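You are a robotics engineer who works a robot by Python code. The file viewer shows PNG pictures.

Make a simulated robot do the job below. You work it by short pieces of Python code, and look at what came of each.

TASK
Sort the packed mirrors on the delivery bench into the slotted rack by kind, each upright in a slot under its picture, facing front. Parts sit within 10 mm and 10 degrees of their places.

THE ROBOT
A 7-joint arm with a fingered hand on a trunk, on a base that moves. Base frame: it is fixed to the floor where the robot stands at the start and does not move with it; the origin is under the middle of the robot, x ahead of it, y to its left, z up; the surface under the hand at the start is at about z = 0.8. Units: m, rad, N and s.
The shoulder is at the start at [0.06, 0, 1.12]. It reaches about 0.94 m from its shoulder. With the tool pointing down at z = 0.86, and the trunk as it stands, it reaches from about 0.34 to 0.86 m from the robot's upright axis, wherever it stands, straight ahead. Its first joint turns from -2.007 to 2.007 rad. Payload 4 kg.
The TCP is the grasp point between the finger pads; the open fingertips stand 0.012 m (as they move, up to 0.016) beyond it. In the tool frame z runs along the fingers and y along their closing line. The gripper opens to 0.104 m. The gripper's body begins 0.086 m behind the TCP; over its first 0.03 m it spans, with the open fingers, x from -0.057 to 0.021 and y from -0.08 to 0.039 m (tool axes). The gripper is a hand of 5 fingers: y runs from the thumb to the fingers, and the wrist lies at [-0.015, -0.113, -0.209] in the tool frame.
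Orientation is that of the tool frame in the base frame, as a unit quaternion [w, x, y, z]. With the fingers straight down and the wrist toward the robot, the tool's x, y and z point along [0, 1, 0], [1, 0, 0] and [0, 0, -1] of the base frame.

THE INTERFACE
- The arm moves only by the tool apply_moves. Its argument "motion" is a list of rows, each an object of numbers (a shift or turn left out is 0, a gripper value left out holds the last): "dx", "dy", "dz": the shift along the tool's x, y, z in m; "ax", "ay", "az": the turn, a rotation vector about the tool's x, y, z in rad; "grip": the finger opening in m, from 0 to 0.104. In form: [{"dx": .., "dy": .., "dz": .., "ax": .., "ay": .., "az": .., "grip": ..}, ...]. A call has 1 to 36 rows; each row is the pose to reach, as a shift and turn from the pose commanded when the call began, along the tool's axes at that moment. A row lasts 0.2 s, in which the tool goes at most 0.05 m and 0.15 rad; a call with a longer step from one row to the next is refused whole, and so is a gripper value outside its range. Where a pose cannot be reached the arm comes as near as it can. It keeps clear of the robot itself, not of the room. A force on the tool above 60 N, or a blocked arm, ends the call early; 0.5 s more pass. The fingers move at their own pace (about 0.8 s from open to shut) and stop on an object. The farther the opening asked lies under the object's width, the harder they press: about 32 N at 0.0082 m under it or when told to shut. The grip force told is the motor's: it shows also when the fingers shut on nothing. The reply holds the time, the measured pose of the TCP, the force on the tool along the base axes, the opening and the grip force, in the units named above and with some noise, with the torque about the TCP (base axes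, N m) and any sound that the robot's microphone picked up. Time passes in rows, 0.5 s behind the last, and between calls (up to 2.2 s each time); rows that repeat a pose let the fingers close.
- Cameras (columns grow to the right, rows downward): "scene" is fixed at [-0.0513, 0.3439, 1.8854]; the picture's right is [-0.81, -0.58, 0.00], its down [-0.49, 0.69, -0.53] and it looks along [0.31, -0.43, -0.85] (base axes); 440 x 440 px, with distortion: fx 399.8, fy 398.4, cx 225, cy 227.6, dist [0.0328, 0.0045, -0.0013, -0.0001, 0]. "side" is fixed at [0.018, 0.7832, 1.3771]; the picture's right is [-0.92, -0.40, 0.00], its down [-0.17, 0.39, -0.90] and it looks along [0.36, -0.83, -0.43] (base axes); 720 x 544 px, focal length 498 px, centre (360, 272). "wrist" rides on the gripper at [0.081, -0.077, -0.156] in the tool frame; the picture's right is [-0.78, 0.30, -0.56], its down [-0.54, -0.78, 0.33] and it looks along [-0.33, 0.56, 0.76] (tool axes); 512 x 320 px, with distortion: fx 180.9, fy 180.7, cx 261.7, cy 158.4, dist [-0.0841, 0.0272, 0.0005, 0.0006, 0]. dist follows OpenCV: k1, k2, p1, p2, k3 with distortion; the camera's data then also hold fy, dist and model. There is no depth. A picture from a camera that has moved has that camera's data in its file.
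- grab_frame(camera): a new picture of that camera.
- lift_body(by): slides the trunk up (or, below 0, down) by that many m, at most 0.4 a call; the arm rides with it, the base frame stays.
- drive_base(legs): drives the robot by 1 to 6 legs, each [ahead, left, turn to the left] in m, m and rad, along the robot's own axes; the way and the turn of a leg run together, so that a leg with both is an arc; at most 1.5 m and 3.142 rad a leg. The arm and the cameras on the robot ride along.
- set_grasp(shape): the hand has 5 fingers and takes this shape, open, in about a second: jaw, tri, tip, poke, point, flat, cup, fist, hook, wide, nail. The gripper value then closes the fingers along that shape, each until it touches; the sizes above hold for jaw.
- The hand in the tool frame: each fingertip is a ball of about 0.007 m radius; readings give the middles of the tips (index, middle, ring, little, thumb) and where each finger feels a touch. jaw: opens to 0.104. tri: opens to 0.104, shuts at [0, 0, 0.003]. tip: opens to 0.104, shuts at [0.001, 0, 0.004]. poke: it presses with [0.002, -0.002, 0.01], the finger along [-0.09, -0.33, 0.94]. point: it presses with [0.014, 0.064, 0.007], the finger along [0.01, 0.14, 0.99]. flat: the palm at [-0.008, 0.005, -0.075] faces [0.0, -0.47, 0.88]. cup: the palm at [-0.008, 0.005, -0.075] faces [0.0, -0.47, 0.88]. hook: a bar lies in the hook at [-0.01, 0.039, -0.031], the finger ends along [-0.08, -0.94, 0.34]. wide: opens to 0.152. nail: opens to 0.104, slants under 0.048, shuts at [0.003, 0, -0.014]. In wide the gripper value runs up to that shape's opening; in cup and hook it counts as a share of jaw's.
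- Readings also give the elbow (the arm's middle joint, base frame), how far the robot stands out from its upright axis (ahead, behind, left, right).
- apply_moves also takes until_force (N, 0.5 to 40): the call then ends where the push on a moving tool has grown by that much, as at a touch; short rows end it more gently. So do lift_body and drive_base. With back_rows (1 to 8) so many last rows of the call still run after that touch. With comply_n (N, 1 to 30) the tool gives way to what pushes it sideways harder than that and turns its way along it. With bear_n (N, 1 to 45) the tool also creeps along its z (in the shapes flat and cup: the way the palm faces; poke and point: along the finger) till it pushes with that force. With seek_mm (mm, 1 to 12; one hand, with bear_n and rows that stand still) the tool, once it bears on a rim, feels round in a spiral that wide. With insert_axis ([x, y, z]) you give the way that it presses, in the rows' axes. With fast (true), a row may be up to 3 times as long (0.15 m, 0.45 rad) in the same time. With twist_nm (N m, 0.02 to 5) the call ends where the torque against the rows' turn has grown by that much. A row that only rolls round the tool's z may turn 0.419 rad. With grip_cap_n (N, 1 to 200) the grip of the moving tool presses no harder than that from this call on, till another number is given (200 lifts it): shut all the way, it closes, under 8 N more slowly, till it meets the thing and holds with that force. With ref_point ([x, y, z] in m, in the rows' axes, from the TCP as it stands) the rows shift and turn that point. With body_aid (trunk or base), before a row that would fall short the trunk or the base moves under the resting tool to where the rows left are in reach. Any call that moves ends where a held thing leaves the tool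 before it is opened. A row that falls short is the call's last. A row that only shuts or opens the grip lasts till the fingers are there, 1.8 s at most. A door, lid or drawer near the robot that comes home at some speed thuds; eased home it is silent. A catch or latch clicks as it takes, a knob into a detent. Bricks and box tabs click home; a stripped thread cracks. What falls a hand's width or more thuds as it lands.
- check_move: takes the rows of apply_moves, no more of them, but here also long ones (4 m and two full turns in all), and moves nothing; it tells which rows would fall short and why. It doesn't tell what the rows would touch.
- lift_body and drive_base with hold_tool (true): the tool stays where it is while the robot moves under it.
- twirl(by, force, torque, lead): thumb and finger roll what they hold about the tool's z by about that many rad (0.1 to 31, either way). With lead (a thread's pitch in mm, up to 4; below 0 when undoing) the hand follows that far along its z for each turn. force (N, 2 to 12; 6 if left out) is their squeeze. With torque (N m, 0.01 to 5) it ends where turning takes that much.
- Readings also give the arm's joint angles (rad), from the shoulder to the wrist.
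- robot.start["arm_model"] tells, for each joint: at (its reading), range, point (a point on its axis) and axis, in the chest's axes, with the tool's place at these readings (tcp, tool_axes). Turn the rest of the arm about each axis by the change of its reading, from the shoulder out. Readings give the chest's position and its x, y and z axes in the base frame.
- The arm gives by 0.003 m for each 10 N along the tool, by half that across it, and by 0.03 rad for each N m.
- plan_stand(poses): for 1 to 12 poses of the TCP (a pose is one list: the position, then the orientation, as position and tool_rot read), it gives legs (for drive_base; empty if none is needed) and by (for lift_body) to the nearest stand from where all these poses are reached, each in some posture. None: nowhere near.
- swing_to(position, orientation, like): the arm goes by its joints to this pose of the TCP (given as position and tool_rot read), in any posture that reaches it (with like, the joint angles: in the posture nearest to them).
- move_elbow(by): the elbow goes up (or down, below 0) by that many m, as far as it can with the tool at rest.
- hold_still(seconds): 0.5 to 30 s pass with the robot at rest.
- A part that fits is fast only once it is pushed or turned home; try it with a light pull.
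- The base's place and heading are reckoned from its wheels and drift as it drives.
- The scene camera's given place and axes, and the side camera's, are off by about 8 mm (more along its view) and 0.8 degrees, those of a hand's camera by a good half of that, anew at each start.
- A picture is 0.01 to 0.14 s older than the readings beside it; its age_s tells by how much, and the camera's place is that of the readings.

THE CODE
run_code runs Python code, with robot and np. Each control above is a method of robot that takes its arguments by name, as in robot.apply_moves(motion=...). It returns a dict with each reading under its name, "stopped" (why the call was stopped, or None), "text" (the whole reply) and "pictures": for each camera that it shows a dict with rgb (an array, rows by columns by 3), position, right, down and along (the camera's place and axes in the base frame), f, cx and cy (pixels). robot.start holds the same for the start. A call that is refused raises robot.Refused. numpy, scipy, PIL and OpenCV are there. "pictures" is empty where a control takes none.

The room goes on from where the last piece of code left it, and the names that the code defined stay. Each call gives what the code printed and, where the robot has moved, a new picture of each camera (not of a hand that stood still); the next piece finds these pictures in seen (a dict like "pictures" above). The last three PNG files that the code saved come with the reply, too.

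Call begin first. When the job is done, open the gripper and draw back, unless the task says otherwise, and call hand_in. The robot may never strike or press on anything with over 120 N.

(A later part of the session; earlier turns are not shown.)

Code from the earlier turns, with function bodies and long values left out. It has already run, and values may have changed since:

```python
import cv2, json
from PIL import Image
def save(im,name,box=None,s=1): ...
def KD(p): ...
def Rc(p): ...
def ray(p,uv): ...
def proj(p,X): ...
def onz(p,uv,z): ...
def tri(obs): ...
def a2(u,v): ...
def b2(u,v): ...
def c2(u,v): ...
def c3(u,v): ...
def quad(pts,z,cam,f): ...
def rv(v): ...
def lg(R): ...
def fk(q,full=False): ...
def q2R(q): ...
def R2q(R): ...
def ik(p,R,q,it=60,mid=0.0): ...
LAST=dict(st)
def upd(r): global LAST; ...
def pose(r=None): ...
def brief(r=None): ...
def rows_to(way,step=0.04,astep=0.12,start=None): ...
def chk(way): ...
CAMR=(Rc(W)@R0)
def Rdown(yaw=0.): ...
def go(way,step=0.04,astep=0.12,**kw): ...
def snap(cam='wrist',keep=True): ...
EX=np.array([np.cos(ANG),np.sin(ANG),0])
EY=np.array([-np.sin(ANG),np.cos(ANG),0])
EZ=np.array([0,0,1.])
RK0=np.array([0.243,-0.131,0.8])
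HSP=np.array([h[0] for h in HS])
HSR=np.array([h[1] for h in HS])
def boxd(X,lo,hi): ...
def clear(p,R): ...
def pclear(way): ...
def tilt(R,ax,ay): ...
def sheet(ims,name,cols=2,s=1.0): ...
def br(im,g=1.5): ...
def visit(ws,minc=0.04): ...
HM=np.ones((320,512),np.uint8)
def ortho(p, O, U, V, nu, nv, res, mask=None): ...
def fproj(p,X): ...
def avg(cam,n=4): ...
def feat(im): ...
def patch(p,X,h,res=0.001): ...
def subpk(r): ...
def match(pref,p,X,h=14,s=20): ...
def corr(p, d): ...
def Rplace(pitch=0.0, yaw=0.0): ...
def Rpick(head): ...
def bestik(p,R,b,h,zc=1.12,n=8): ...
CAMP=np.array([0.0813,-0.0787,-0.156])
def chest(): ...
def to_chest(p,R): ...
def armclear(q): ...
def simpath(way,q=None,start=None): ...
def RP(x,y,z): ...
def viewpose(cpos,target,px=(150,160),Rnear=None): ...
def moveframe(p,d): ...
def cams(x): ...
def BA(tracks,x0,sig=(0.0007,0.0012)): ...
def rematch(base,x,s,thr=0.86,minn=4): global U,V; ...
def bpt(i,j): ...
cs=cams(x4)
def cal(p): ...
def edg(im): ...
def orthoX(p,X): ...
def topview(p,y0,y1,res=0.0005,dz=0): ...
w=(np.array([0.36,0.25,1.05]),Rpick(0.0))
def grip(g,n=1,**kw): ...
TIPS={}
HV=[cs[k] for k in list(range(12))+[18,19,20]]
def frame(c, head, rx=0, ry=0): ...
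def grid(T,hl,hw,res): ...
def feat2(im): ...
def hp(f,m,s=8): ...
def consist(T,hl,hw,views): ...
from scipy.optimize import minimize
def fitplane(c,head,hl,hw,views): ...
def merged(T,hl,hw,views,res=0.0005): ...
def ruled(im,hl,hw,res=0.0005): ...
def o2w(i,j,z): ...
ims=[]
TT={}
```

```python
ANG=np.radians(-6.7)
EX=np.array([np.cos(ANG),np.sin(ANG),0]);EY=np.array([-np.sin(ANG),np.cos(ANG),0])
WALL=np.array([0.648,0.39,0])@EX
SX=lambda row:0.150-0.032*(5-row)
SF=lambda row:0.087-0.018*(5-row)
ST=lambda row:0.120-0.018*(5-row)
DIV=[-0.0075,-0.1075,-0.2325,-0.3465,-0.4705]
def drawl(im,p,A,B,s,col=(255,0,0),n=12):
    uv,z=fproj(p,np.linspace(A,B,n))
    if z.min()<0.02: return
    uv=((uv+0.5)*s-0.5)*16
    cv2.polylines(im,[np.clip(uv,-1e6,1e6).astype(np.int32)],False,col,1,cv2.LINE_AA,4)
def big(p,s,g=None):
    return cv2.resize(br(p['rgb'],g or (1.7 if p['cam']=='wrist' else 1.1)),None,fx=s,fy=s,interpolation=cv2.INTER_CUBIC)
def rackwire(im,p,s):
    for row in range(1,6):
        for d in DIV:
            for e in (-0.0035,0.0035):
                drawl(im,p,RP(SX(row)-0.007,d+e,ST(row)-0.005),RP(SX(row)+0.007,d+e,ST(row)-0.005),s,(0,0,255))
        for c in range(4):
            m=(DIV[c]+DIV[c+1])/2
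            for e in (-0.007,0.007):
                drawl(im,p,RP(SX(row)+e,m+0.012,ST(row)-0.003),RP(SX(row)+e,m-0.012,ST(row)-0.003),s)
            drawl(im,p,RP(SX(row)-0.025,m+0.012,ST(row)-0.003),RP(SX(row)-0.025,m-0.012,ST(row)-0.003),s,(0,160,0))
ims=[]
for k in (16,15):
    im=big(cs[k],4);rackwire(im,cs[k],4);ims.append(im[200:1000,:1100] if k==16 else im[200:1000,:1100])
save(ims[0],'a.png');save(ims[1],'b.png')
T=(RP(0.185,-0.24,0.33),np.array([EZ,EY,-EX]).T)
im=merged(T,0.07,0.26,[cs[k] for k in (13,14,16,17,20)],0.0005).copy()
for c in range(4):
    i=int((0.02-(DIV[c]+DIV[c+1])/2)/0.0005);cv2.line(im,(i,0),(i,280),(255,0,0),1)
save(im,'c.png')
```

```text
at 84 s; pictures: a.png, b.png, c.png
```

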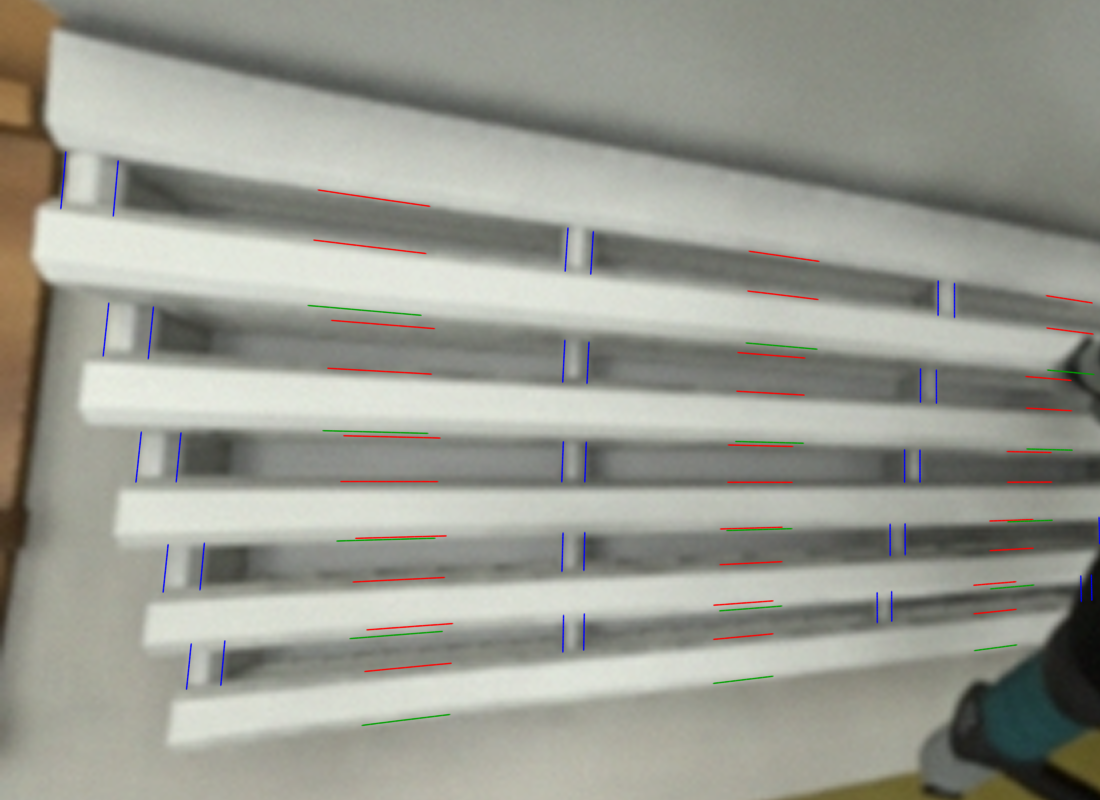

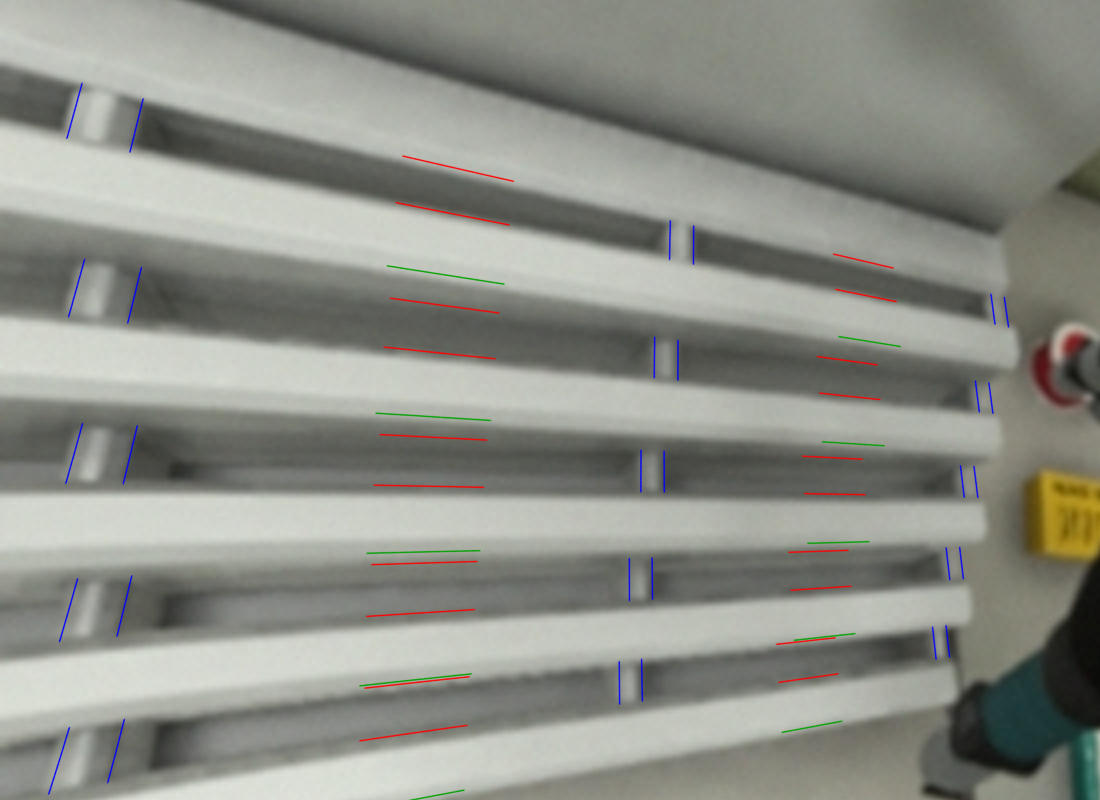

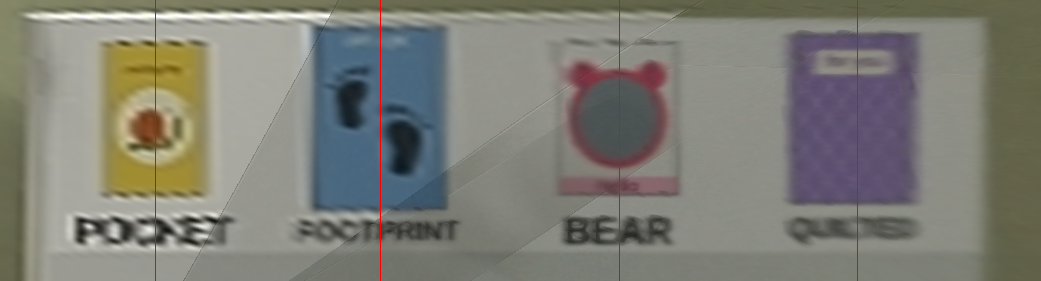

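```python
SX=lambda row:0.1493-0.032*(5-row)
COLY={'P':-0.0577,'F':-0.170,'B':-0.2892,'Q':-0.407}
DIM={'P':(0.155,0.086),'F':(0.176,0.112),'B':(0.156,0.101),'Q':(0.150,0.109)}
TEMP={}
def mv(T,d=(0,0,0),r=(0,0,0)): return T[0]+T[1]@np.array(d,float),T[1]@rv(r)
def tgrid(kind):
    t=TEMP[kind];return t['pts']
def mktemp(kind,T,views,hl,hw,maskfn=None,zfn=None):
    a,b=np.meshgrid(np.arange(hw,-hw-1e-9,-0.001),np.arange(hl,-hl-1e-9,-0.001))
    z=zfn(b,a) if zfn else 0*a
    pts=np.stack([b,a,z],-1);X=T[0]+pts@T[1].T;I=[]
    for p in views:
        im,m=orthoX(p,X);im=im.astype(float)*(1.5 if p['cam']=='wrist' else 1.0);im[m==0]=np.nan;I.append(im)
    import warnings
    with warnings.catch_warnings():
        warnings.simplefilter('ignore');im=np.clip(np.nan_to_num(np.nanmedian(I,0)),0,255).astype(np.uint8)
    m=maskfn(b,a) if maskfn else np.ones(a.shape,bool)
    TEMP[kind]=dict(pts=pts,im=im,mask=m,f=feat2(im))
def gain(p): return 1.5 if p['cam']=='wrist' else 1.0
def vres(kind,T,p,m,blur):
    t=TEMP[kind];im,_=orthoX(p,T[0]+t['pts']@T[1].T)
    f=feat2(br(im,gain(p)))
    d=f-t['f']
    d=hp(d,m,10)
    if blur>0:
        mf=m.astype(np.float32);d=cv2.GaussianBlur(d*mf[...,None],(0,0),blur)
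    return d[::2,::2][m[::2,::2]].ravel()
def vncc(kind,T,p,extra=None):
    t=TEMP[kind];im,m=orthoX(p,T[0]+t['pts']@T[1].T);m=(m>0)&t['mask']
    if extra is not None: m&=extra
    if m.sum()<300: return 0,0
    a=hp(feat2(br(im,gain(p))),m,10)[m].ravel();b=hp(t['f'],m,10)[m].ravel()
    return round(float(a@b/np.linalg.norm(a)/np.linalg.norm(b)),2),round(float(m.sum()/t['mask'].sum()),2)
def fitpack(kind,T,views,blurs=(4,2,0,0),extra=None,pri=(0.02,0.02,0.01,0.1,0.1,0.3),quiet=False):
    t=TEMP[kind];T0=T;sc=np.array([.0005]*3+[.008]*3)
    for blur in blurs:
        ms=[];vs=[]
        for p in views:
            _,m=orthoX(p,T[0]+t['pts']@T[1].T);m=(cv2.erode(m,np.ones((5,5)),borderValue=1)>0)&t['mask']
            if extra is not None: m&=extra
            if m.sum()>500: ms.append(m);vs.append(p)
        def res(T_): return np.concatenate([vres(kind,T_,p,m,blur) for p,m in zip(vs,ms)])
        for it in range(4):
            e=res(T);k=1+blur/2
            J=np.array([(res(mv(T,*(np.eye(6)[i]*sc*k).reshape(2,3)))-res(mv(T,*(-np.eye(6)[i]*sc*k).reshape(2,3))))/(2*sc[i]*k) for i in range(6)]).T
            s=1.5*np.median(np.abs(e))+1e-4
            w=1/(1+(e/(3*s))**2)/s**2/30
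            cur=np.r_[T0[1].T@(T[0]-T0[0]),lg(T0[1].T@T[1])];Pm=np.diag(1/np.array(pri)**2)
            H=J.T@(J*w[:,None])+Pm;dx=-np.linalg.solve(H,J.T@(w*e)+Pm@cur)
            T=mv(T,dx[:3]*1.2,dx[3:]*1.2)
            if np.abs(dx/sc).max()<0.1: break
    if not quiet: print(kind,'c',T[0],'head %.3f'%np.arctan2(T[1][1,0],T[1][0,0]),'n',T[1][:,2].round(3),'ncc',[vncc(kind,T,p,extra) for p in views])
    return T
TP=mv(TT['P2'],(0,0.002,0),(0,0,0.003))
mktemp('P',TP,HV,0.077,0.043,zfn=lambda b,a:np.where(b>0.054,-0.003,0))
for n in('P1','P2','P3'):
    TT[n]=fitpack('P',TT[n],HV[:-1])
    fitpack('P',TT[n],[HV[11],HV[-1],cs[21]])
```

```text
P c [0.4376 0.1299 0.8626] head -0.229 n [ 0.02  -0.011  1.   ] ncc [(0.86, 0.49), (0.9, 0.81), (0.91, 1.0), (0.85, 1.0), (0.91, 0.79), (0.93, 1.0), (0.77, 0.28), (0.85, 0.32), (0.92, 0.91), (0.92, 0.99), (0.93, 0.99), (0.92, 1.0), (0.82, 1.0), (0.89, 1.0)]
P c [0.4373 0.1299 0.8636] head -0.225 n [ 0.02  -0.016  1.   ] ncc [(0.92, 1.0), (0.77, 1.0), (0.03, 1.0)]
P c [0.4091 0.2464 0.8541] head -0.478 n [0.014 0.002 1.   ] ncc [(0.94, 1.0), (0.97, 1.0), (0.96, 1.0), (0.92, 0.72), (0.88, 0.75), (0.93, 1.0), (0.96, 1.0), (0.94, 1.0), (0.94, 1.0), (0.95, 1.0), (0.95, 1.0), (0.96, 1.0), (0.89, 1.0), (0.89, 1.0)]
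P c [0.4092 0.2464 0.8544] head -0.478 n [0.015 0.001 1.   ] ncc [(0.96, 1.0), (0.84, 1.0), (0.72, 1.0)]
P c [0.3643 0.0043 0.8535] head 2.671 n [-0.013 -0.003  1.   ] ncc [(0.92, 0.86), (0, 0), (0.95, 0.15), (0.91, 0.78), (0.84, 0.21), (0.86, 0.7), (0.96, 0.15), (0.93, 0.62), (0.94, 0.2), (0.89, 1.0), (0.92, 0.6), (0.83, 0.14), (0.9, 0.76), (0.92, 1.0)]
P c [0.3644 0.0046 0.8544] head 2.658 n [-0.009  0.004  1.   ] ncc [(0.81, 0.14), (0.85, 1.0), (0.49, 1.0)]
at 84 s; pictures: none, as the robot has not moved
```

```python
FLIP=np.diag([1.,-1,-1])
def gpose(T,gx,h,gy=0.):
    # TCP h above the pack's face
    return T[0]+T[1]@np.array([gx,gy,h]),T[1]@FLIP
def look(cams_=('wrist','side','scene')):
    return [cal(snap(c,False)) for c in cams_]
def campose(v):
    # tool pose from the wrist camera's data (raw)
    u,_,vt=np.linalg.svd(Rc(v).T@CAMR);R=u@vt
    return np.array(v['position'])-R@CAMP,R
def packwire(im,p,kind,T,s,col=(255,0,0)):
    L,Wd=DIM[kind];c=[T[0]+T[1]@np.array([a*L/2,b*Wd/2,-0.003]) for a,b in[(1,1),(1,-1),(-1,-1),(-1,1)]]
    for i in range(4): drawl(im,p,c[i],c[(i+1)%4],s,col)
def tipsw():
    p,R=pose();return p+np.array(LAST['fingertips'])@R.T
def tipwire(im,p,s):
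    uv,z=fproj(p,tipsw())
    for a,zz in zip(uv,z): cv2.circle(im,tuple((((a+.5)*s-.5)*16).astype(int)),int(16*s*p['f']*0.007/zz),(0,255,0),1,cv2.LINE_AA,4)
def show(vs,kind,T,name='a.png',rack=False):
    ims=[]
    for p in vs:
        s=2 if p['cam']=='wrist' else 4
        im=big(p,s)
        if T is not None: packwire(im,p,kind,T,s)
        tipwire(im,p,s)
        if rack: rackwire(im,p,s)
        if p['cam']=='wrist': im=im[60:640,100:760]
        else:
            u,v=((fproj(p,(T[0] if T is not None else pose()[0])[None])[0][0])*s).astype(int);u=max(u,250);v=max(v,290);im=im[v-290:v+290,u-250:u+250]
        ims.append(im)
    out=np.zeros((580,sum(i.shape[1] for i in ims),3),np.uint8);o=0
    for i in ims: out[:i.shape[0],o:o+i.shape[1]]=i;o+=i.shape[1]
    Image.fromarray(out).save(name)
T=TT['P1'];gx=0.028
w=[gpose(T,gx,0.12),gpose(T,gx,0.04)]
print(pclear(w),simpath(w));chk(w)
go(w[:1]);upd(robot.hold_still(seconds=0.5));v1=look(['wrist'])
go(w[1:]);upd(robot.hold_still(seconds=0.5));brief();v2=look()
T=fitpack('P',T,v1+v2[:2]);print(T[1].T@(tipsw()-T[0]).T)
show(v2[:2],'P',T)
```

```text
{'wall': 0.021, 'board': 0.199, 'rack': 0.204, 'heap': 0.016} (array([-1.1912,  1.1488, -0.9378,  1.3352,  0.2612,  1.2128,  1.8034]), np.float64(9.460416083035228e-06), np.float64(0.086035954297915), np.float64(0.6686701861139372))
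every row is in reach
fingertips at the last pose, as now bent (base frame): [[0.458, 0.07, 0.899], [0.441, 0.07, 0.899], [0.424, 0.074, 0.903], [0.412, 0.082, 0.921], [0.479, 0.182, 0.901]]
t 90.7 p [0.4656, 0.1244, 0.9036] q [-0.005, 0.994, -0.112, -0.01] F [0.2, 0.1, -0.8] T [0.04, -0.01, -0.02] w 0.1024 gf 0.0 stop None J [-1.196, 1.14, -0.939, 1.346, 0.258, 1.208, 1.799]
P c [0.4369 0.1291 0.8632] head -0.227 n [ 0.007 -0.024  1.   ] ncc [(0.89, 0.69), (0.88, 0.55), (0.74, 1.0)]
[[ 0.034   0.0185  0.0002 -0.0134  0.0287]
 [-0.0526 -0.056  -0.0563 -0.0517  0.0617]
 [ 0.0376  0.0373  0.0414  0.059   0.0382]]
at 91 s; pictures: scene, wrist, side, a.png
```

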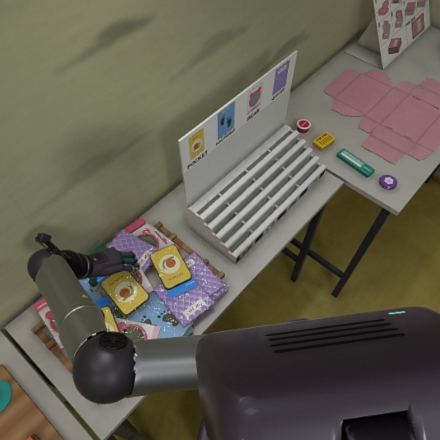

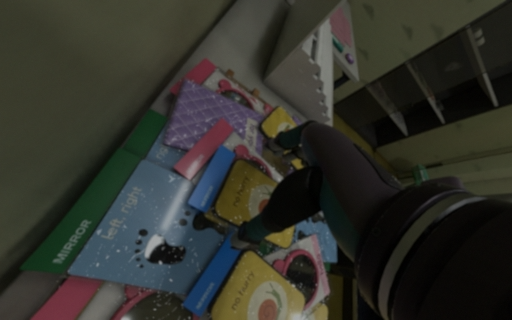

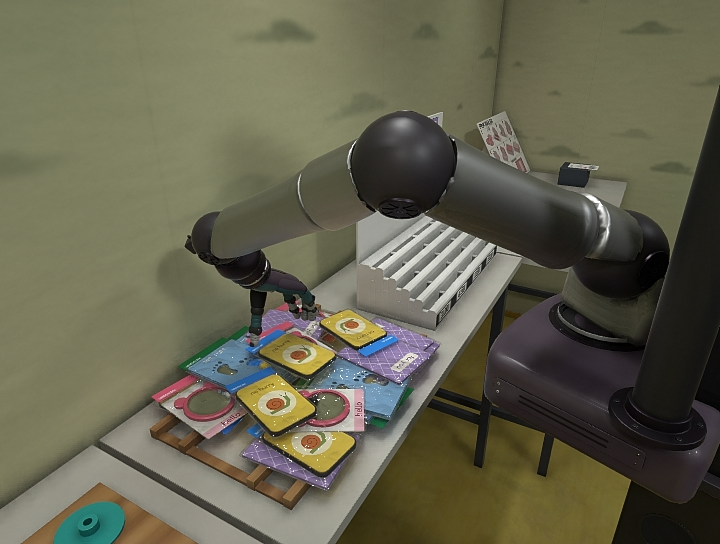

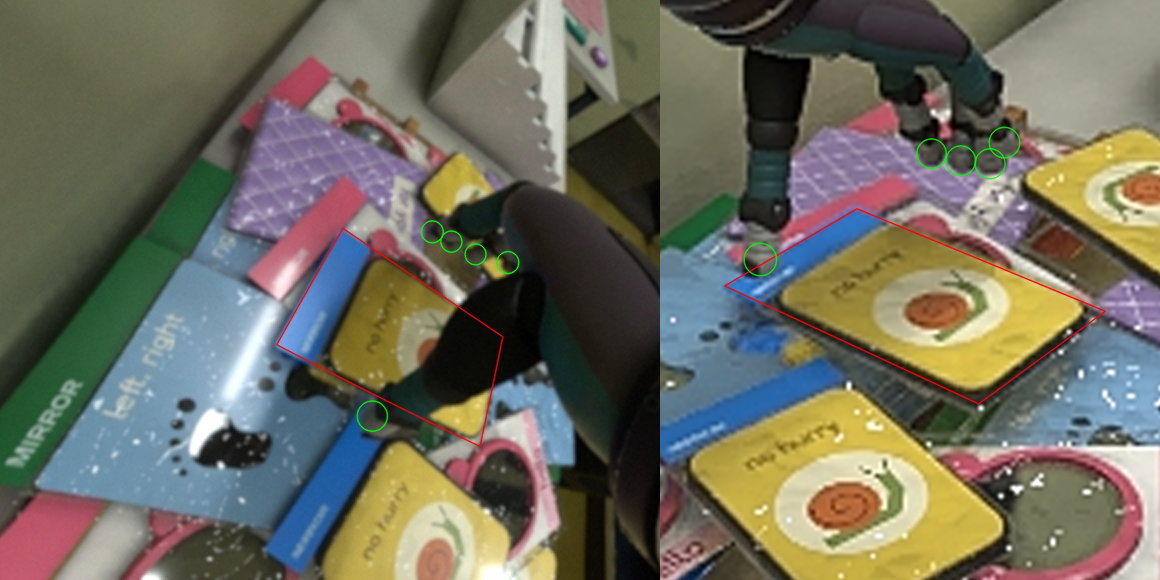

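```python
go([gpose(T,gx,0.008,-0.003)],step=0.012);brief()
r=go([gpose(T,gx,-0.0005,-0.003)],step=0.001,until_force=2.0);print(r['text'])
r=upd(robot.hold_still(seconds=0.6));print(r['mean force'])
print(T[1].T@(tipsw()-T[0]).T)
show(look()[:2],'P',T)
```

```text
t 92.1 p [0.4635, 0.1197, 0.8697] q [-0.011, 0.993, -0.116, -0.006] F [-0.5, 0.5, -0.5] T [-0.02, -0.01, 0.03] w 0.1024 gf 0.1 stop None J [-1.178, 1.187, -0.908, 1.36, 0.286, 1.141, 1.82]
t: 94.1
position: [0.4644, 0.1183, 0.866]
tool_rot: [-0.008, 0.994, -0.111, -0.008]
contact_force: [-0.1, 0.6, 1.9]
ft_torque: [-0.11, 0.04, 0.0]
width: 0.1031
grip_force: 0.1
shape: jaw
fingertips: [[0.0054, 0.0553, 0.0039], [-0.0101, 0.0587, 0.0044], [-0.0284, 0.059, 0.0004], [-0.0422, 0.0546, -0.0171], [0.0004, -0.0589, 0.0017]]
touch: [-, [-0.0065, 0.0617, 0.0118], -, -, -]
joint angles: [-1.176, 1.194, -0.904, 1.356, 0.284, 1.134, 1.817]
elbow: [0.1849, 0.3198, 1.2511]
joints allow a turn about the tool's z of: [1.571, -2.094]
trunk travel left (down, up): [-0.7, 0.29]
robot x, y, heading: [-0.1109, 0.1181, -0.411]
stands out: [0.556, 0.276, 0.4, 0.276]
chest position: [-0.1034, 0.1186, 1.1191]
chest axes: [[0.9178, -0.3971, -0.0012], [0.3971, 0.9178, -0.0022], [0.0019, 0.0015, 1.0]]
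stopped in row 8: the force on the tool changed by as much as was asked; the commanded pose now lies on the row's line, as far along as the tool got
[0.15, 0.57, 2.21]
[[ 0.0355  0.02    0.0017 -0.0121  0.0302]
 [-0.06   -0.0634 -0.0638 -0.0593  0.0542]
 [-0.     -0.0005  0.0034  0.0209  0.0018]]
at 95 s; pictures: scene, wrist, side, a.png
```

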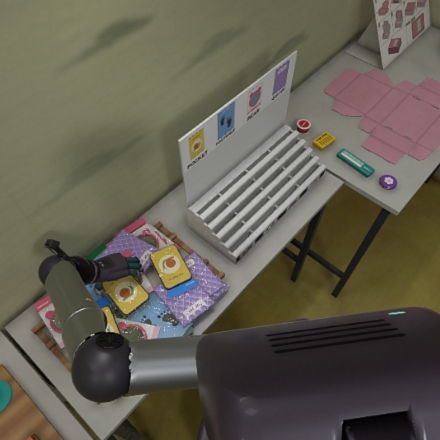

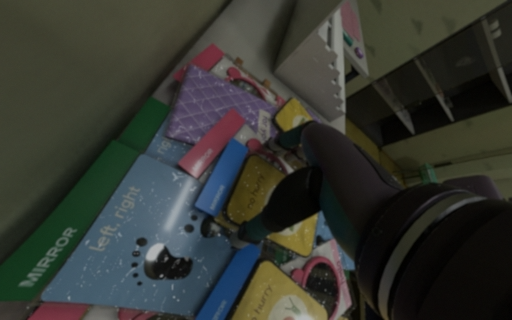

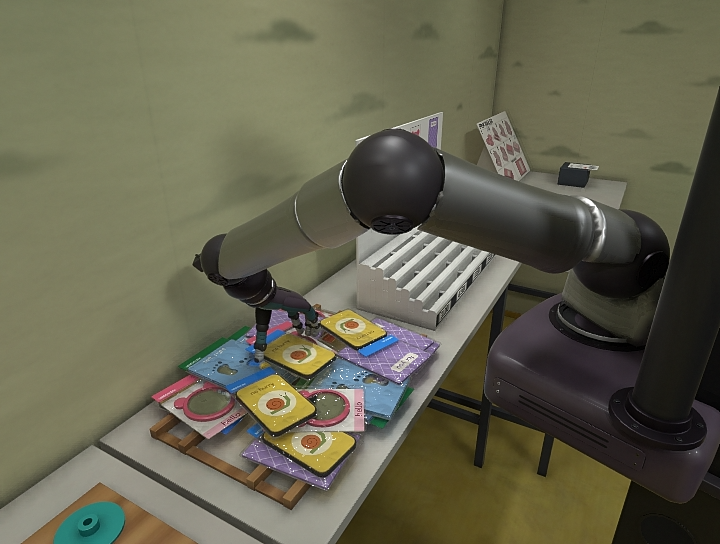

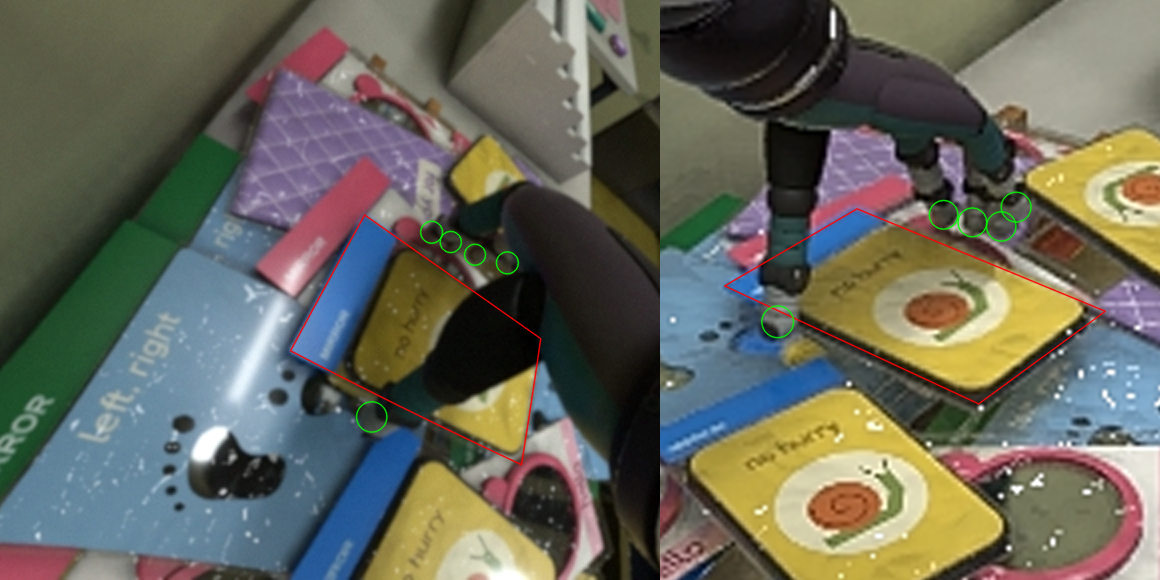

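```python
def rel(d=(0,0,0),r=(0,0,0),n=1,g=None,**kw):
    rows=[dict(dx=d[0]*k/n,dy=d[1]*k/n,dz=d[2]*k/n,ax=r[0]*k/n,ay=r[1]*k/n,az=r[2]*k/n) for k in range(1,n+1)]
    if g is not None:
        for w in rows: w['grip']=float(g)
    return upd(robot.apply_moves(motion=rows,**kw))
def tinfo(T=None):
    print('w',LAST['width'],'gf',LAST['grip_force'],'F',LAST.get('mean force',LAST['contact_force']),'touch',LAST.get('touch'),LAST['stopped'])
    if T is not None: print((T[1].T@(tipsw()-T[0]).T*1000).round(1).tolist())
rel((0,-0.004,0.0016),(-0.035,0,0),n=3);tinfo(T)
r=grip(0.070,grip_cap_n=14);r=upd(robot.hold_still(seconds=0.6));tinfo(T);print(r['text'])
rel((0,0,-0.03),n=6);r=upd(robot.hold_still(seconds=1.0));tinfo(T)
vs=look();show(vs[:2],'P',mv(T,(0,0,0.03)))
```

```text
w 0.103 gf 0.1 F [0.3, -0.1, 3.3] touch [None, [-0.007, 0.0623, 0.0108], None, None, None] None
[[34.0, 17.2, 0.2, -13.5, 28.7], [-54.7, -59.7, -58.3, -52.7, 59.5], [-1.6, -2.1, 2.1, 20.5, -3.4]]
w 0.0851 gf 14.2 F [-0.15, -0.01, 3.69] touch [[0.0062, 0.0445, 0.0026], [-0.0091, 0.0465, 0.0077], [-0.0284, 0.0427, 0.0027], None, [0.0012, -0.0417, 0.003]] None
[[34.1, 17.2, 0.2, -14.5, 28.3], [-46.9, -49.8, -48.1, -45.7, 47.0], [1.1, 0.0, 4.6, 18.7, -3.2]]
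t: 98.1
position: [0.4645, 0.123, 0.8656]
tool_rot: [0.007, 0.994, -0.111, -0.007]
contact_force: [0.1, -1.4, 4.3]
mean force: [-0.15, -0.01, 3.69]
ft_torque: [-0.13, 0.09, 0.01]
width: 0.0851
grip_force: 14.2
shape: jaw
fingertips: [[0.0057, 0.0472, 0.0034], [-0.0112, 0.0499, 0.0046], [-0.0282, 0.0483, 0.0], [-0.0429, 0.0464, -0.0142], [0.0003, -0.0469, 0.0042]]
touch: [[0.0062, 0.0445, 0.0026], [-0.0091, 0.0465, 0.0077], [-0.0284, 0.0427, 0.0027], -, [0.0012, -0.0417, 0.003]]
joint angles: [-1.19, 1.216, -0.911, 1.337, 0.272, 1.157, 1.841]
elbow: [0.1835, 0.3219, 1.2417]
trunk travel left (down, up): [-0.7, 0.29]
robot x, y, heading: [-0.1109, 0.1181, -0.411]
stands out: [0.554, 0.276, 0.41, 0.276]
chest position: [-0.1036, 0.1185, 1.1191]
chest axes: [[0.9178, -0.3971, -0.001], [0.3971, 0.9178, -0.0021], [0.0018, 0.0015, 1.0]]
w 0.085 gf 14.5 F [0.01, 0.05, -0.68] touch [[0.0052, 0.0439, 0.0037], [-0.0103, 0.0439, 0.0049], None, None, [0.0, -0.0429, 0.0026]] None
[[35.2, 18.3, 1.5, -13.4, 29.2], [-47.0, -49.8, -43.2, -45.8, 46.6], [29.8, 28.7, 31.9, 47.4, 26.2]]
at 101 s; pictures: scene, wrist, side, a.png
```

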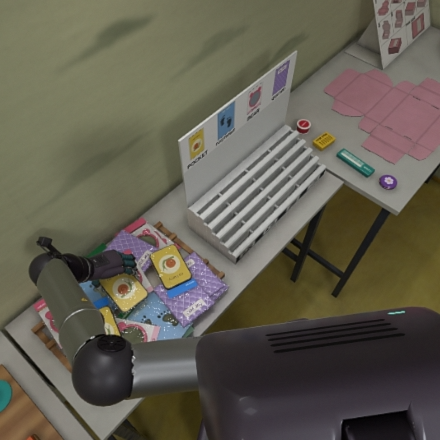

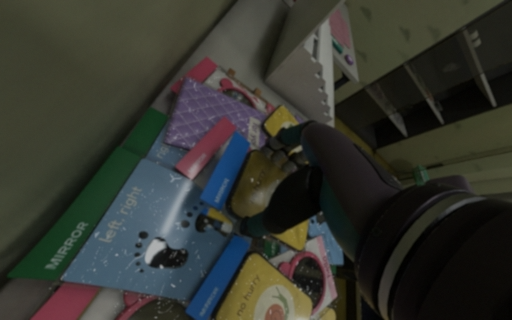

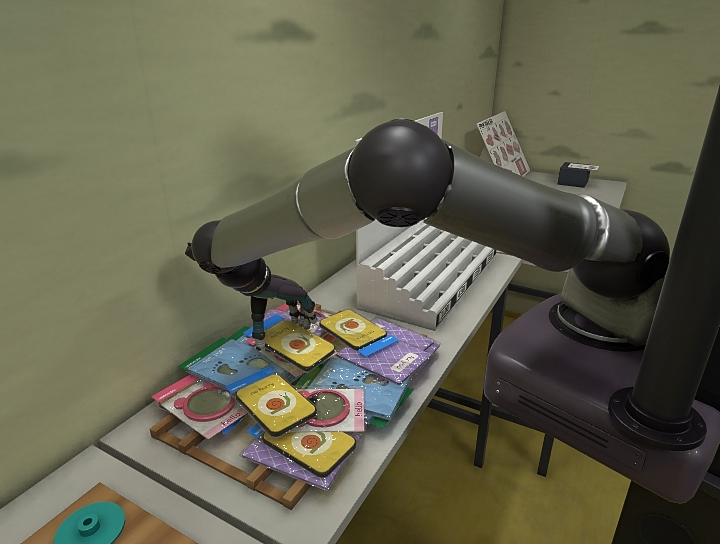

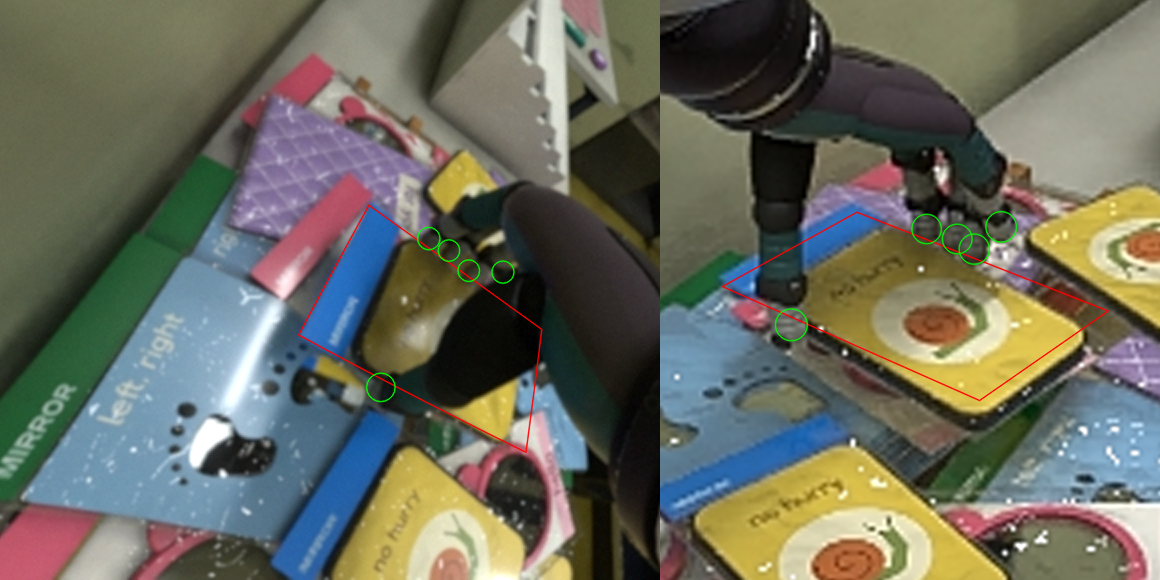

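```python
def inhand(Tw):
    p,R=pose();c=R.T@(Tw[0]-p);Rr=R.T@Tw[1]
    print('in hand: centre',(c*1000).round(1),'rot',lg(Rr@FLIP).round(3));return c,Rr
def fromhand(H):
    p,R=pose();return p+R@H[0],R@H[1]
T1=fitpack('P',mv(T,(0,0,0.025),(0,-0.15,0)),vs[:2],pri=(.02,.02,.02,.2,.3,.2));H=inhand(T1)
rel((0,0,-0.05),n=5);r=upd(robot.hold_still(seconds=1.0));tinfo(T)
vs=look();T1=fitpack('P',fromhand(H),vs[:2],pri=(.02,.02,.02,.2,.3,.2));H=inhand(T1)
show(vs[:2],'P',T1)
```

```text
P c [0.4376 0.1292 0.888 ] head -0.230 n [-0.13  -0.01   0.991] ncc [(0.83, 0.49), (0.7, 1.0)]
in hand: centre [-28.9  -0.9   6.9] rot [0.048 0.138 0.005]
w 0.085 gf 13.9 F [0.01, 0.16, -0.66] touch [[0.0055, 0.0449, 0.0028], [-0.0096, 0.0445, 0.005], None, None, [-0.0001, -0.0413, 0.0034]] None
[[33.7, 16.8, 0.1, -14.9, 27.8], [-43.6, -46.4, -39.8, -42.5, 50.0], [79.0, 77.9, 81.1, 96.6, 75.4]]
P c [0.4382 0.131  0.938 ] head -0.227 n [-0.125  0.007  0.992] ncc [(0.81, 0.49), (0.64, 1.0)]
in hand: centre [-27.9  -0.5   6.2] rot [0.031 0.137 0.003]
at 103 s; pictures: scene, wrist, side, a.png
```

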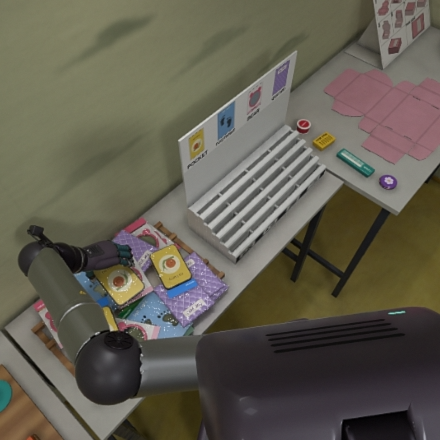

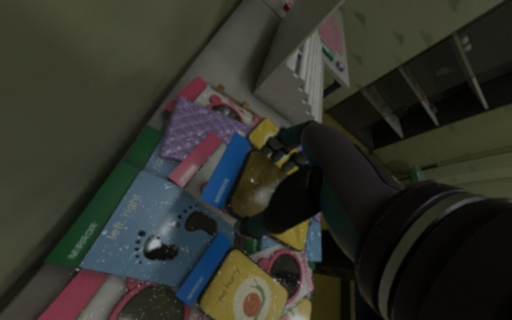

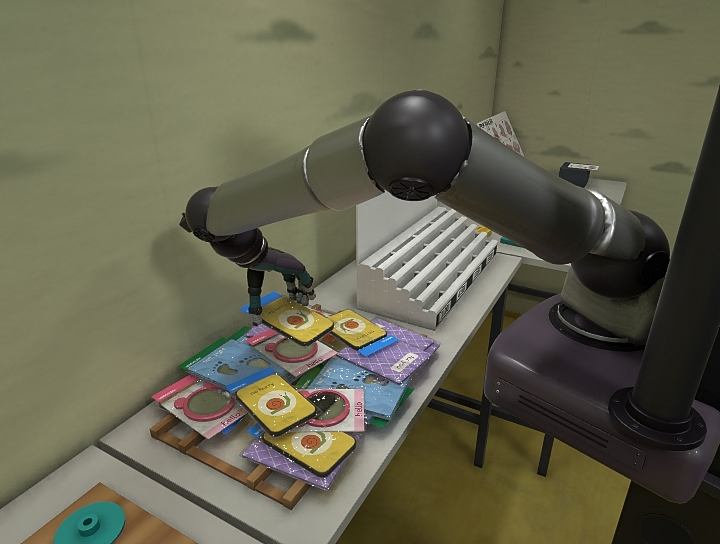

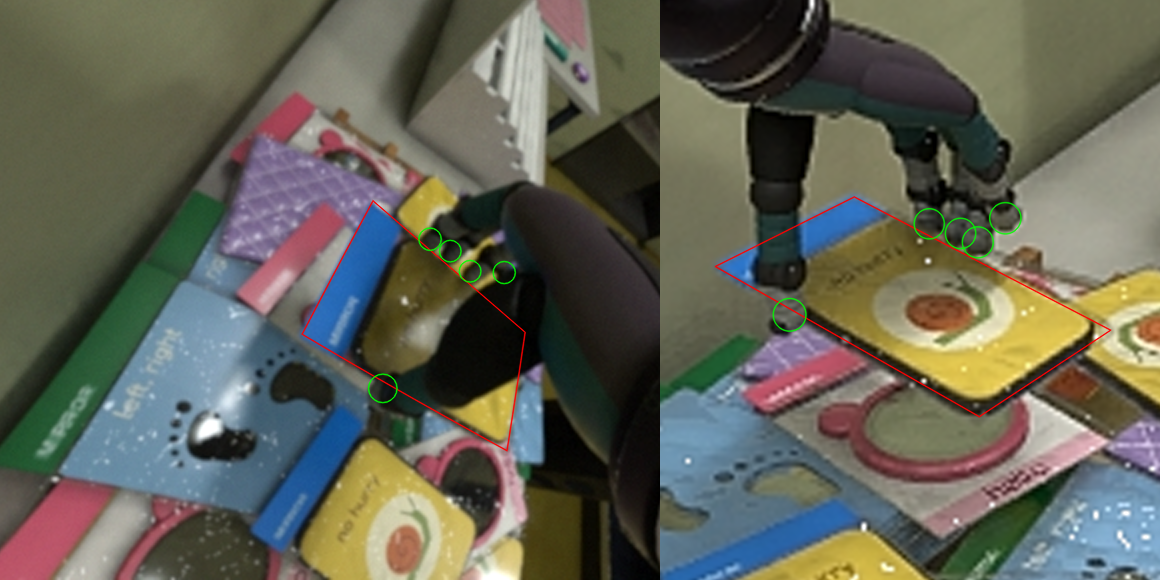

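```python
RUP=np.array([EZ,EY,-EX]).T
def tohand(Tw,H):
    R=Tw[1]@H[1].T;return Tw[0]-R@H[0],R
def slotT(kind,row,hb,dx=0.,dy=0.,lean=0.):
    # bottom edge centre hb above the slot floor; lean>0: top toward the back
    R=rv(EY*lean)@RUP;b=RP(SX(row)+dx,COLY[kind]+dy,SF(row)+hb)
    return b+R@np.array([DIM[kind][0]/2,0,0.004]),R
def torack(X): return np.stack([(X-RK0)@EX,(X-RK0)@EY,X[...,2]-0.8],-1)
def bottom(kind,Tw):
    b=torack(Tw[0]+Tw[1]@np.array([-DIM[kind][0]/2,0,-0.004]));a=lg(RUP.T@Tw[1])
    return b,a
COUNT={'P':0,'F':0,'B':0,'Q':0}
def obstacles():
    ob={'board':(np.array([0.185,-0.476,0]),np.array([0.192,-0.002,0.39]))}
    for row in range(1,6): ob['rail%d'%row]=(np.array([SX(row)-0.025,-0.476,0]),np.array([0.19,-0.002,ST(row)]))
    for k,n in COUNT.items():
        for row in range(6-n,6):
            ob['%s%d'%(k,row)]=(np.array([SX(row)-0.006,COLY[k]-DIM[k][1]/2,SF(row)]),np.array([SX(row)+0.012,COLY[k]+DIM[k][1]/2,SF(row)+DIM[k][0]]))
    return ob
def clear2(p,R,kind=None,H=None):
    X=p+HSP@R.T;rad=HSR
    if H is not None:
        L,Wd=DIM[kind];c=np.array([[a*L/2,b*Wd/2,-0.004] for a in(-1,-.5,0,.5,1) for b in(-1,0,1)])
        X=np.r_[X,p+(H[0]+c@H[1].T)@R.T];rad=np.r_[rad,np.full(len(c),0.004)]
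    B=torack(X);out={'wall':(WALL-X@EX-rad).min()}
    for k,(lo,hi) in obstacles().items(): out[k]=(boxd(B,lo,hi)-rad).min()
    out['heap']=(boxd(B,np.array([-0.05,0.03,-1]),np.array([0.42,0.55,0.065]))-rad).min()
    return out
def pclear2(way,kind=None,H=None,start=None):
    pa,Ra=start or pose();out={}
    for n,w in enumerate(way):
        pb,Rb=np.array(w[0],float),w[1];d=lg(Ra.T@Rb)
        for s in np.linspace(0,1,14)[1:]:
            c=clear2(pa+(pb-pa)*s,Ra@rv(d*s),kind,H)
            for k in c:
                if c[k]<out.get(k,(9,))[0]: out[k]=(round(float(c[k]),3),n)
        pa,Ra=pb,Rb
    return dict(sorted(out.items(),key=lambda t:t[1][0])[:4])
p,R=pose()
way=[(np.array([0.40,0.10,1.03]),R),tohand((RP(0.07,0.04,0.25),RUP),H),tohand(slotT('P',5,0.07,dx=-0.02),H),tohand(slotT('P',5,0.05),H)]
print(pclear2(way,'P',H),simpath(way));r=chk(way)
```

```text
{'rail5': (0.013, 3), 'board': (0.026, 3), 'wall': (0.029, 0), 'rail4': (0.031, 3)} (array([-0.8459,  1.2465, -1.1543,  2.285 ,  0.2299, -1.012 ,  2.5031]), np.float64(6.0442599724716504e-05), np.float64(0.028391031760799032), np.float64(0.03974150488855566))
every row is in reach
fingertips at the last pose, as now bent (base frame): [[0.375, -0.253, 1.051], [0.373, -0.254, 1.034], [0.369, -0.248, 1.017], [0.351, -0.248, 1.004], [0.389, -0.159, 1.044]]
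at 103 s; pictures: scene, wrist, side
```

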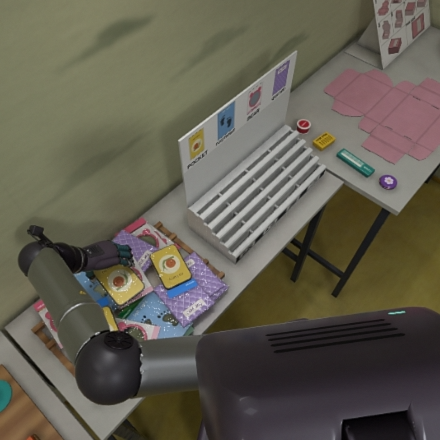

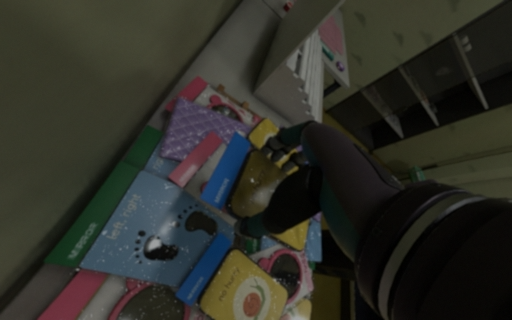

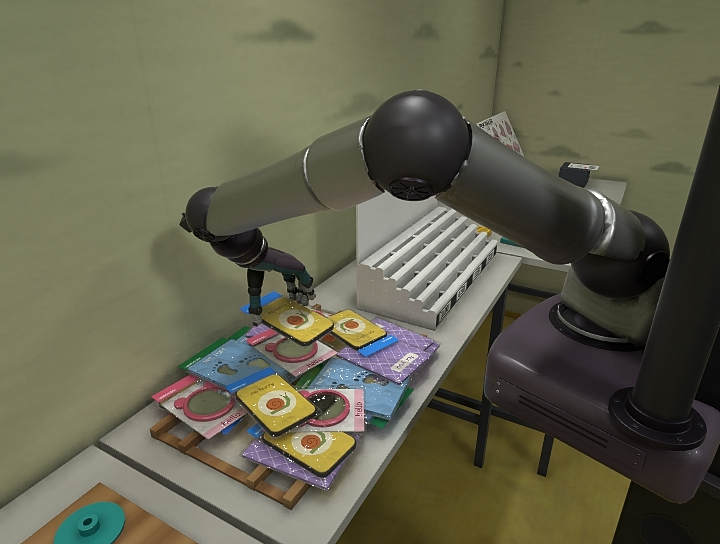

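```python
way=[(np.array([0.41,0.10,1.03]),R),tohand((RP(0.10,0.05,0.26),rv(EY*0.7)@RUP),H),tohand(slotT('P',5,0.075,dx=-0.03),H)]
print(pclear2(way,'P',H),simpath(way));r=chk(way)
assert 'every row is in reach' in r['text']
go(way,step=0.03,astep=0.1);upd(robot.hold_still(seconds=0.6));brief();tinfo();print(LAST['elbow'])
vs=look();T1=fitpack('P',fromhand(H),vs,pri=(.02,.02,.02,.2,.3,.2));H=inhand(T1);print(bottom('P',T1))
show(vs[:2],'P',T1)
```

```text
{'wall': (0.029, 0), 'board': (0.029, 1), 'rail5': (0.038, 2), 'rail4': (0.056, 2)} (array([-0.7004,  0.8945, -1.0204,  2.38  ,  0.1631, -1.1148,  2.1759]), np.float64(4.6341258025273716e-05), np.float64(0.0557772423630163), np.float64(0.24447345237369777))
every row is in reach
fingertips at the last pose, as now bent (base frame): [[0.345, -0.25, 1.075], [0.343, -0.251, 1.059], [0.339, -0.244, 1.042], [0.322, -0.245, 1.029], [0.359, -0.156, 1.069]]
t 108.5 p [0.3486, -0.2009, 1.0695] q [0.052, 0.752, -0.055, 0.655] F [0.1, 0.2, -0.3] T [0.04, 0.02, -0.02] w 0.0747 gf 14.6 stop None J [-0.71, 0.895, -1.025, 2.382, 0.171, -1.11, 2.175]
w 0.0747 gf 14.6 F [-0.03, -0.1, -0.89] touch [[0.0045, 0.0459, 0.004], [-0.007, 0.0412, 0.0125], None, None, [0.0006, -0.0405, 0.0029]] None
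[0.211, 0.1732, 1.3411]
P c [ 0.3494 -0.2004  1.0397] head 2.269 n [-0.986  0.13  -0.106] ncc [(0.54, 0.45), (0.32, 1.0), (0.14, 1.0)]
in hand: centre [-29.4  -0.8   4.8] rot [ 0.008  0.245 -0.091]
(array([ 0.1259, -0.0642,  0.1635]), array([-0.0197, -0.1057,  0.0977]))
at 108 s; pictures: scene, wrist, side, a.png
```

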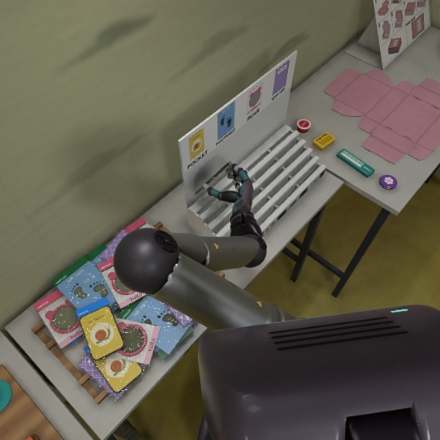

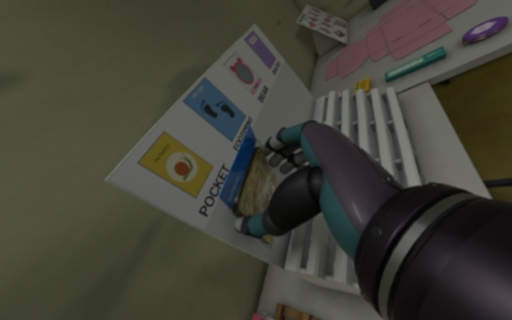

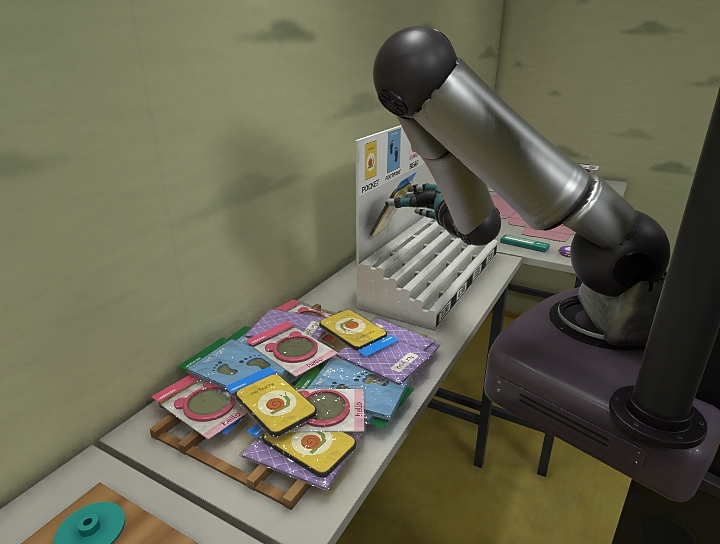

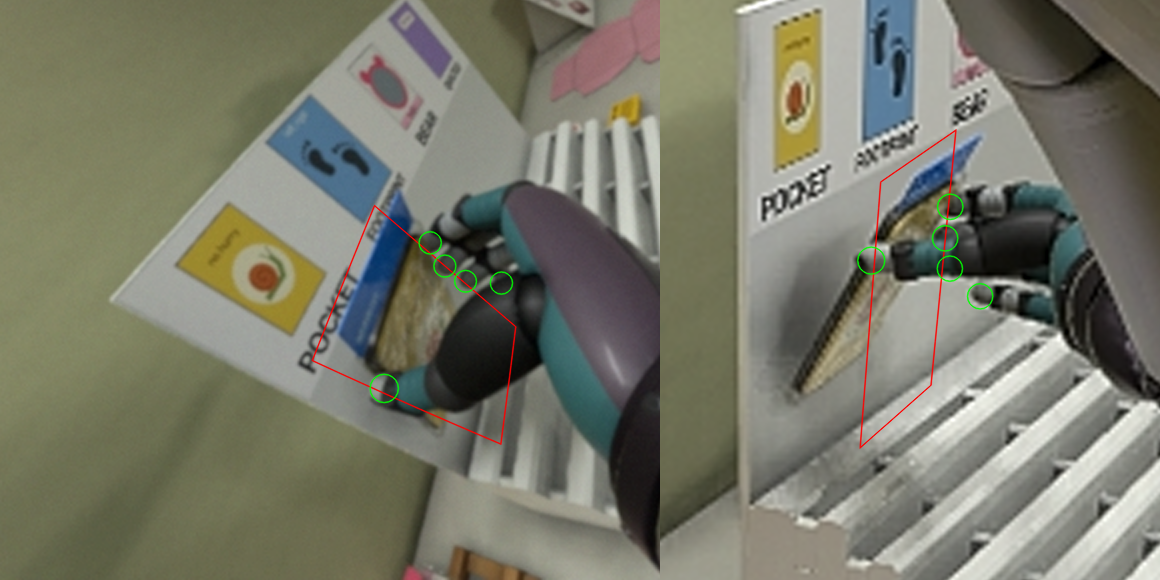

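```python
p,R=pose();print(LAST['fingertips'])
best=None
for a in (0.6,0.75,0.9):
    Rr=rv([0,a,0])@FLIP;c=np.array([0.002,0,0.002])+Rr@np.array([-0.028,0,0])
    T1=fitpack('P',fromhand((c,Rr)),vs[:2],blurs=(2,0,0),pri=(.01,.01,.01,.15,.2,.15));H1=inhand(T1);print(bottom('P',T1))
    sc_=sum(vncc('P',T1,v)[0] for v in vs[:2])
    if best is None or sc_>best[0]: best=(sc_,T1)
T1=best[1];show(vs[:2],'P',T1)
```

```text
[[0.0052, 0.0481, 0.0032], [-0.0106, 0.0407, 0.0042], [-0.0272, 0.0387, 0.0019], [-0.0437, 0.0428, -0.0131], [-0.0004, -0.0437, 0.0033]]
P c [ 0.3671 -0.2072  1.0441] head 3.060 n [-0.881  0.053 -0.469] ncc [(0.66, 0.48), (0.31, 1.0)]
in hand: centre [-22.6   3.3  22.5] rot [0.087 0.626 0.013]
(array([ 0.172 , -0.0597,  0.1775]), array([ 0.053 , -0.4885, -0.0041]))
P c [ 0.3695 -0.2069  1.0471] head 3.127 n [-0.853  0.015 -0.522] ncc [(0.66, 0.53), (0.34, 1.0)]
in hand: centre [-19.2   2.7  24.4] rot [0.133 0.686 0.035]
(array([ 0.1782, -0.0562,  0.1831]), array([ 0.0972, -0.5492, -0.0286]))
P c [ 0.3688 -0.1994  1.0541] head 3.056 n [-0.75   0.029 -0.661] ncc [(0.38, 0.61), (0.1, 1.0)]
in hand: centre [-12.6  -4.6  21.7] rot [0.096 0.86  0.01 ]
(array([ 0.1871, -0.0515,  0.1986]), array([ 0.0637, -0.7224,  0.0016]))
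at 108 s; pictures: a.png
```

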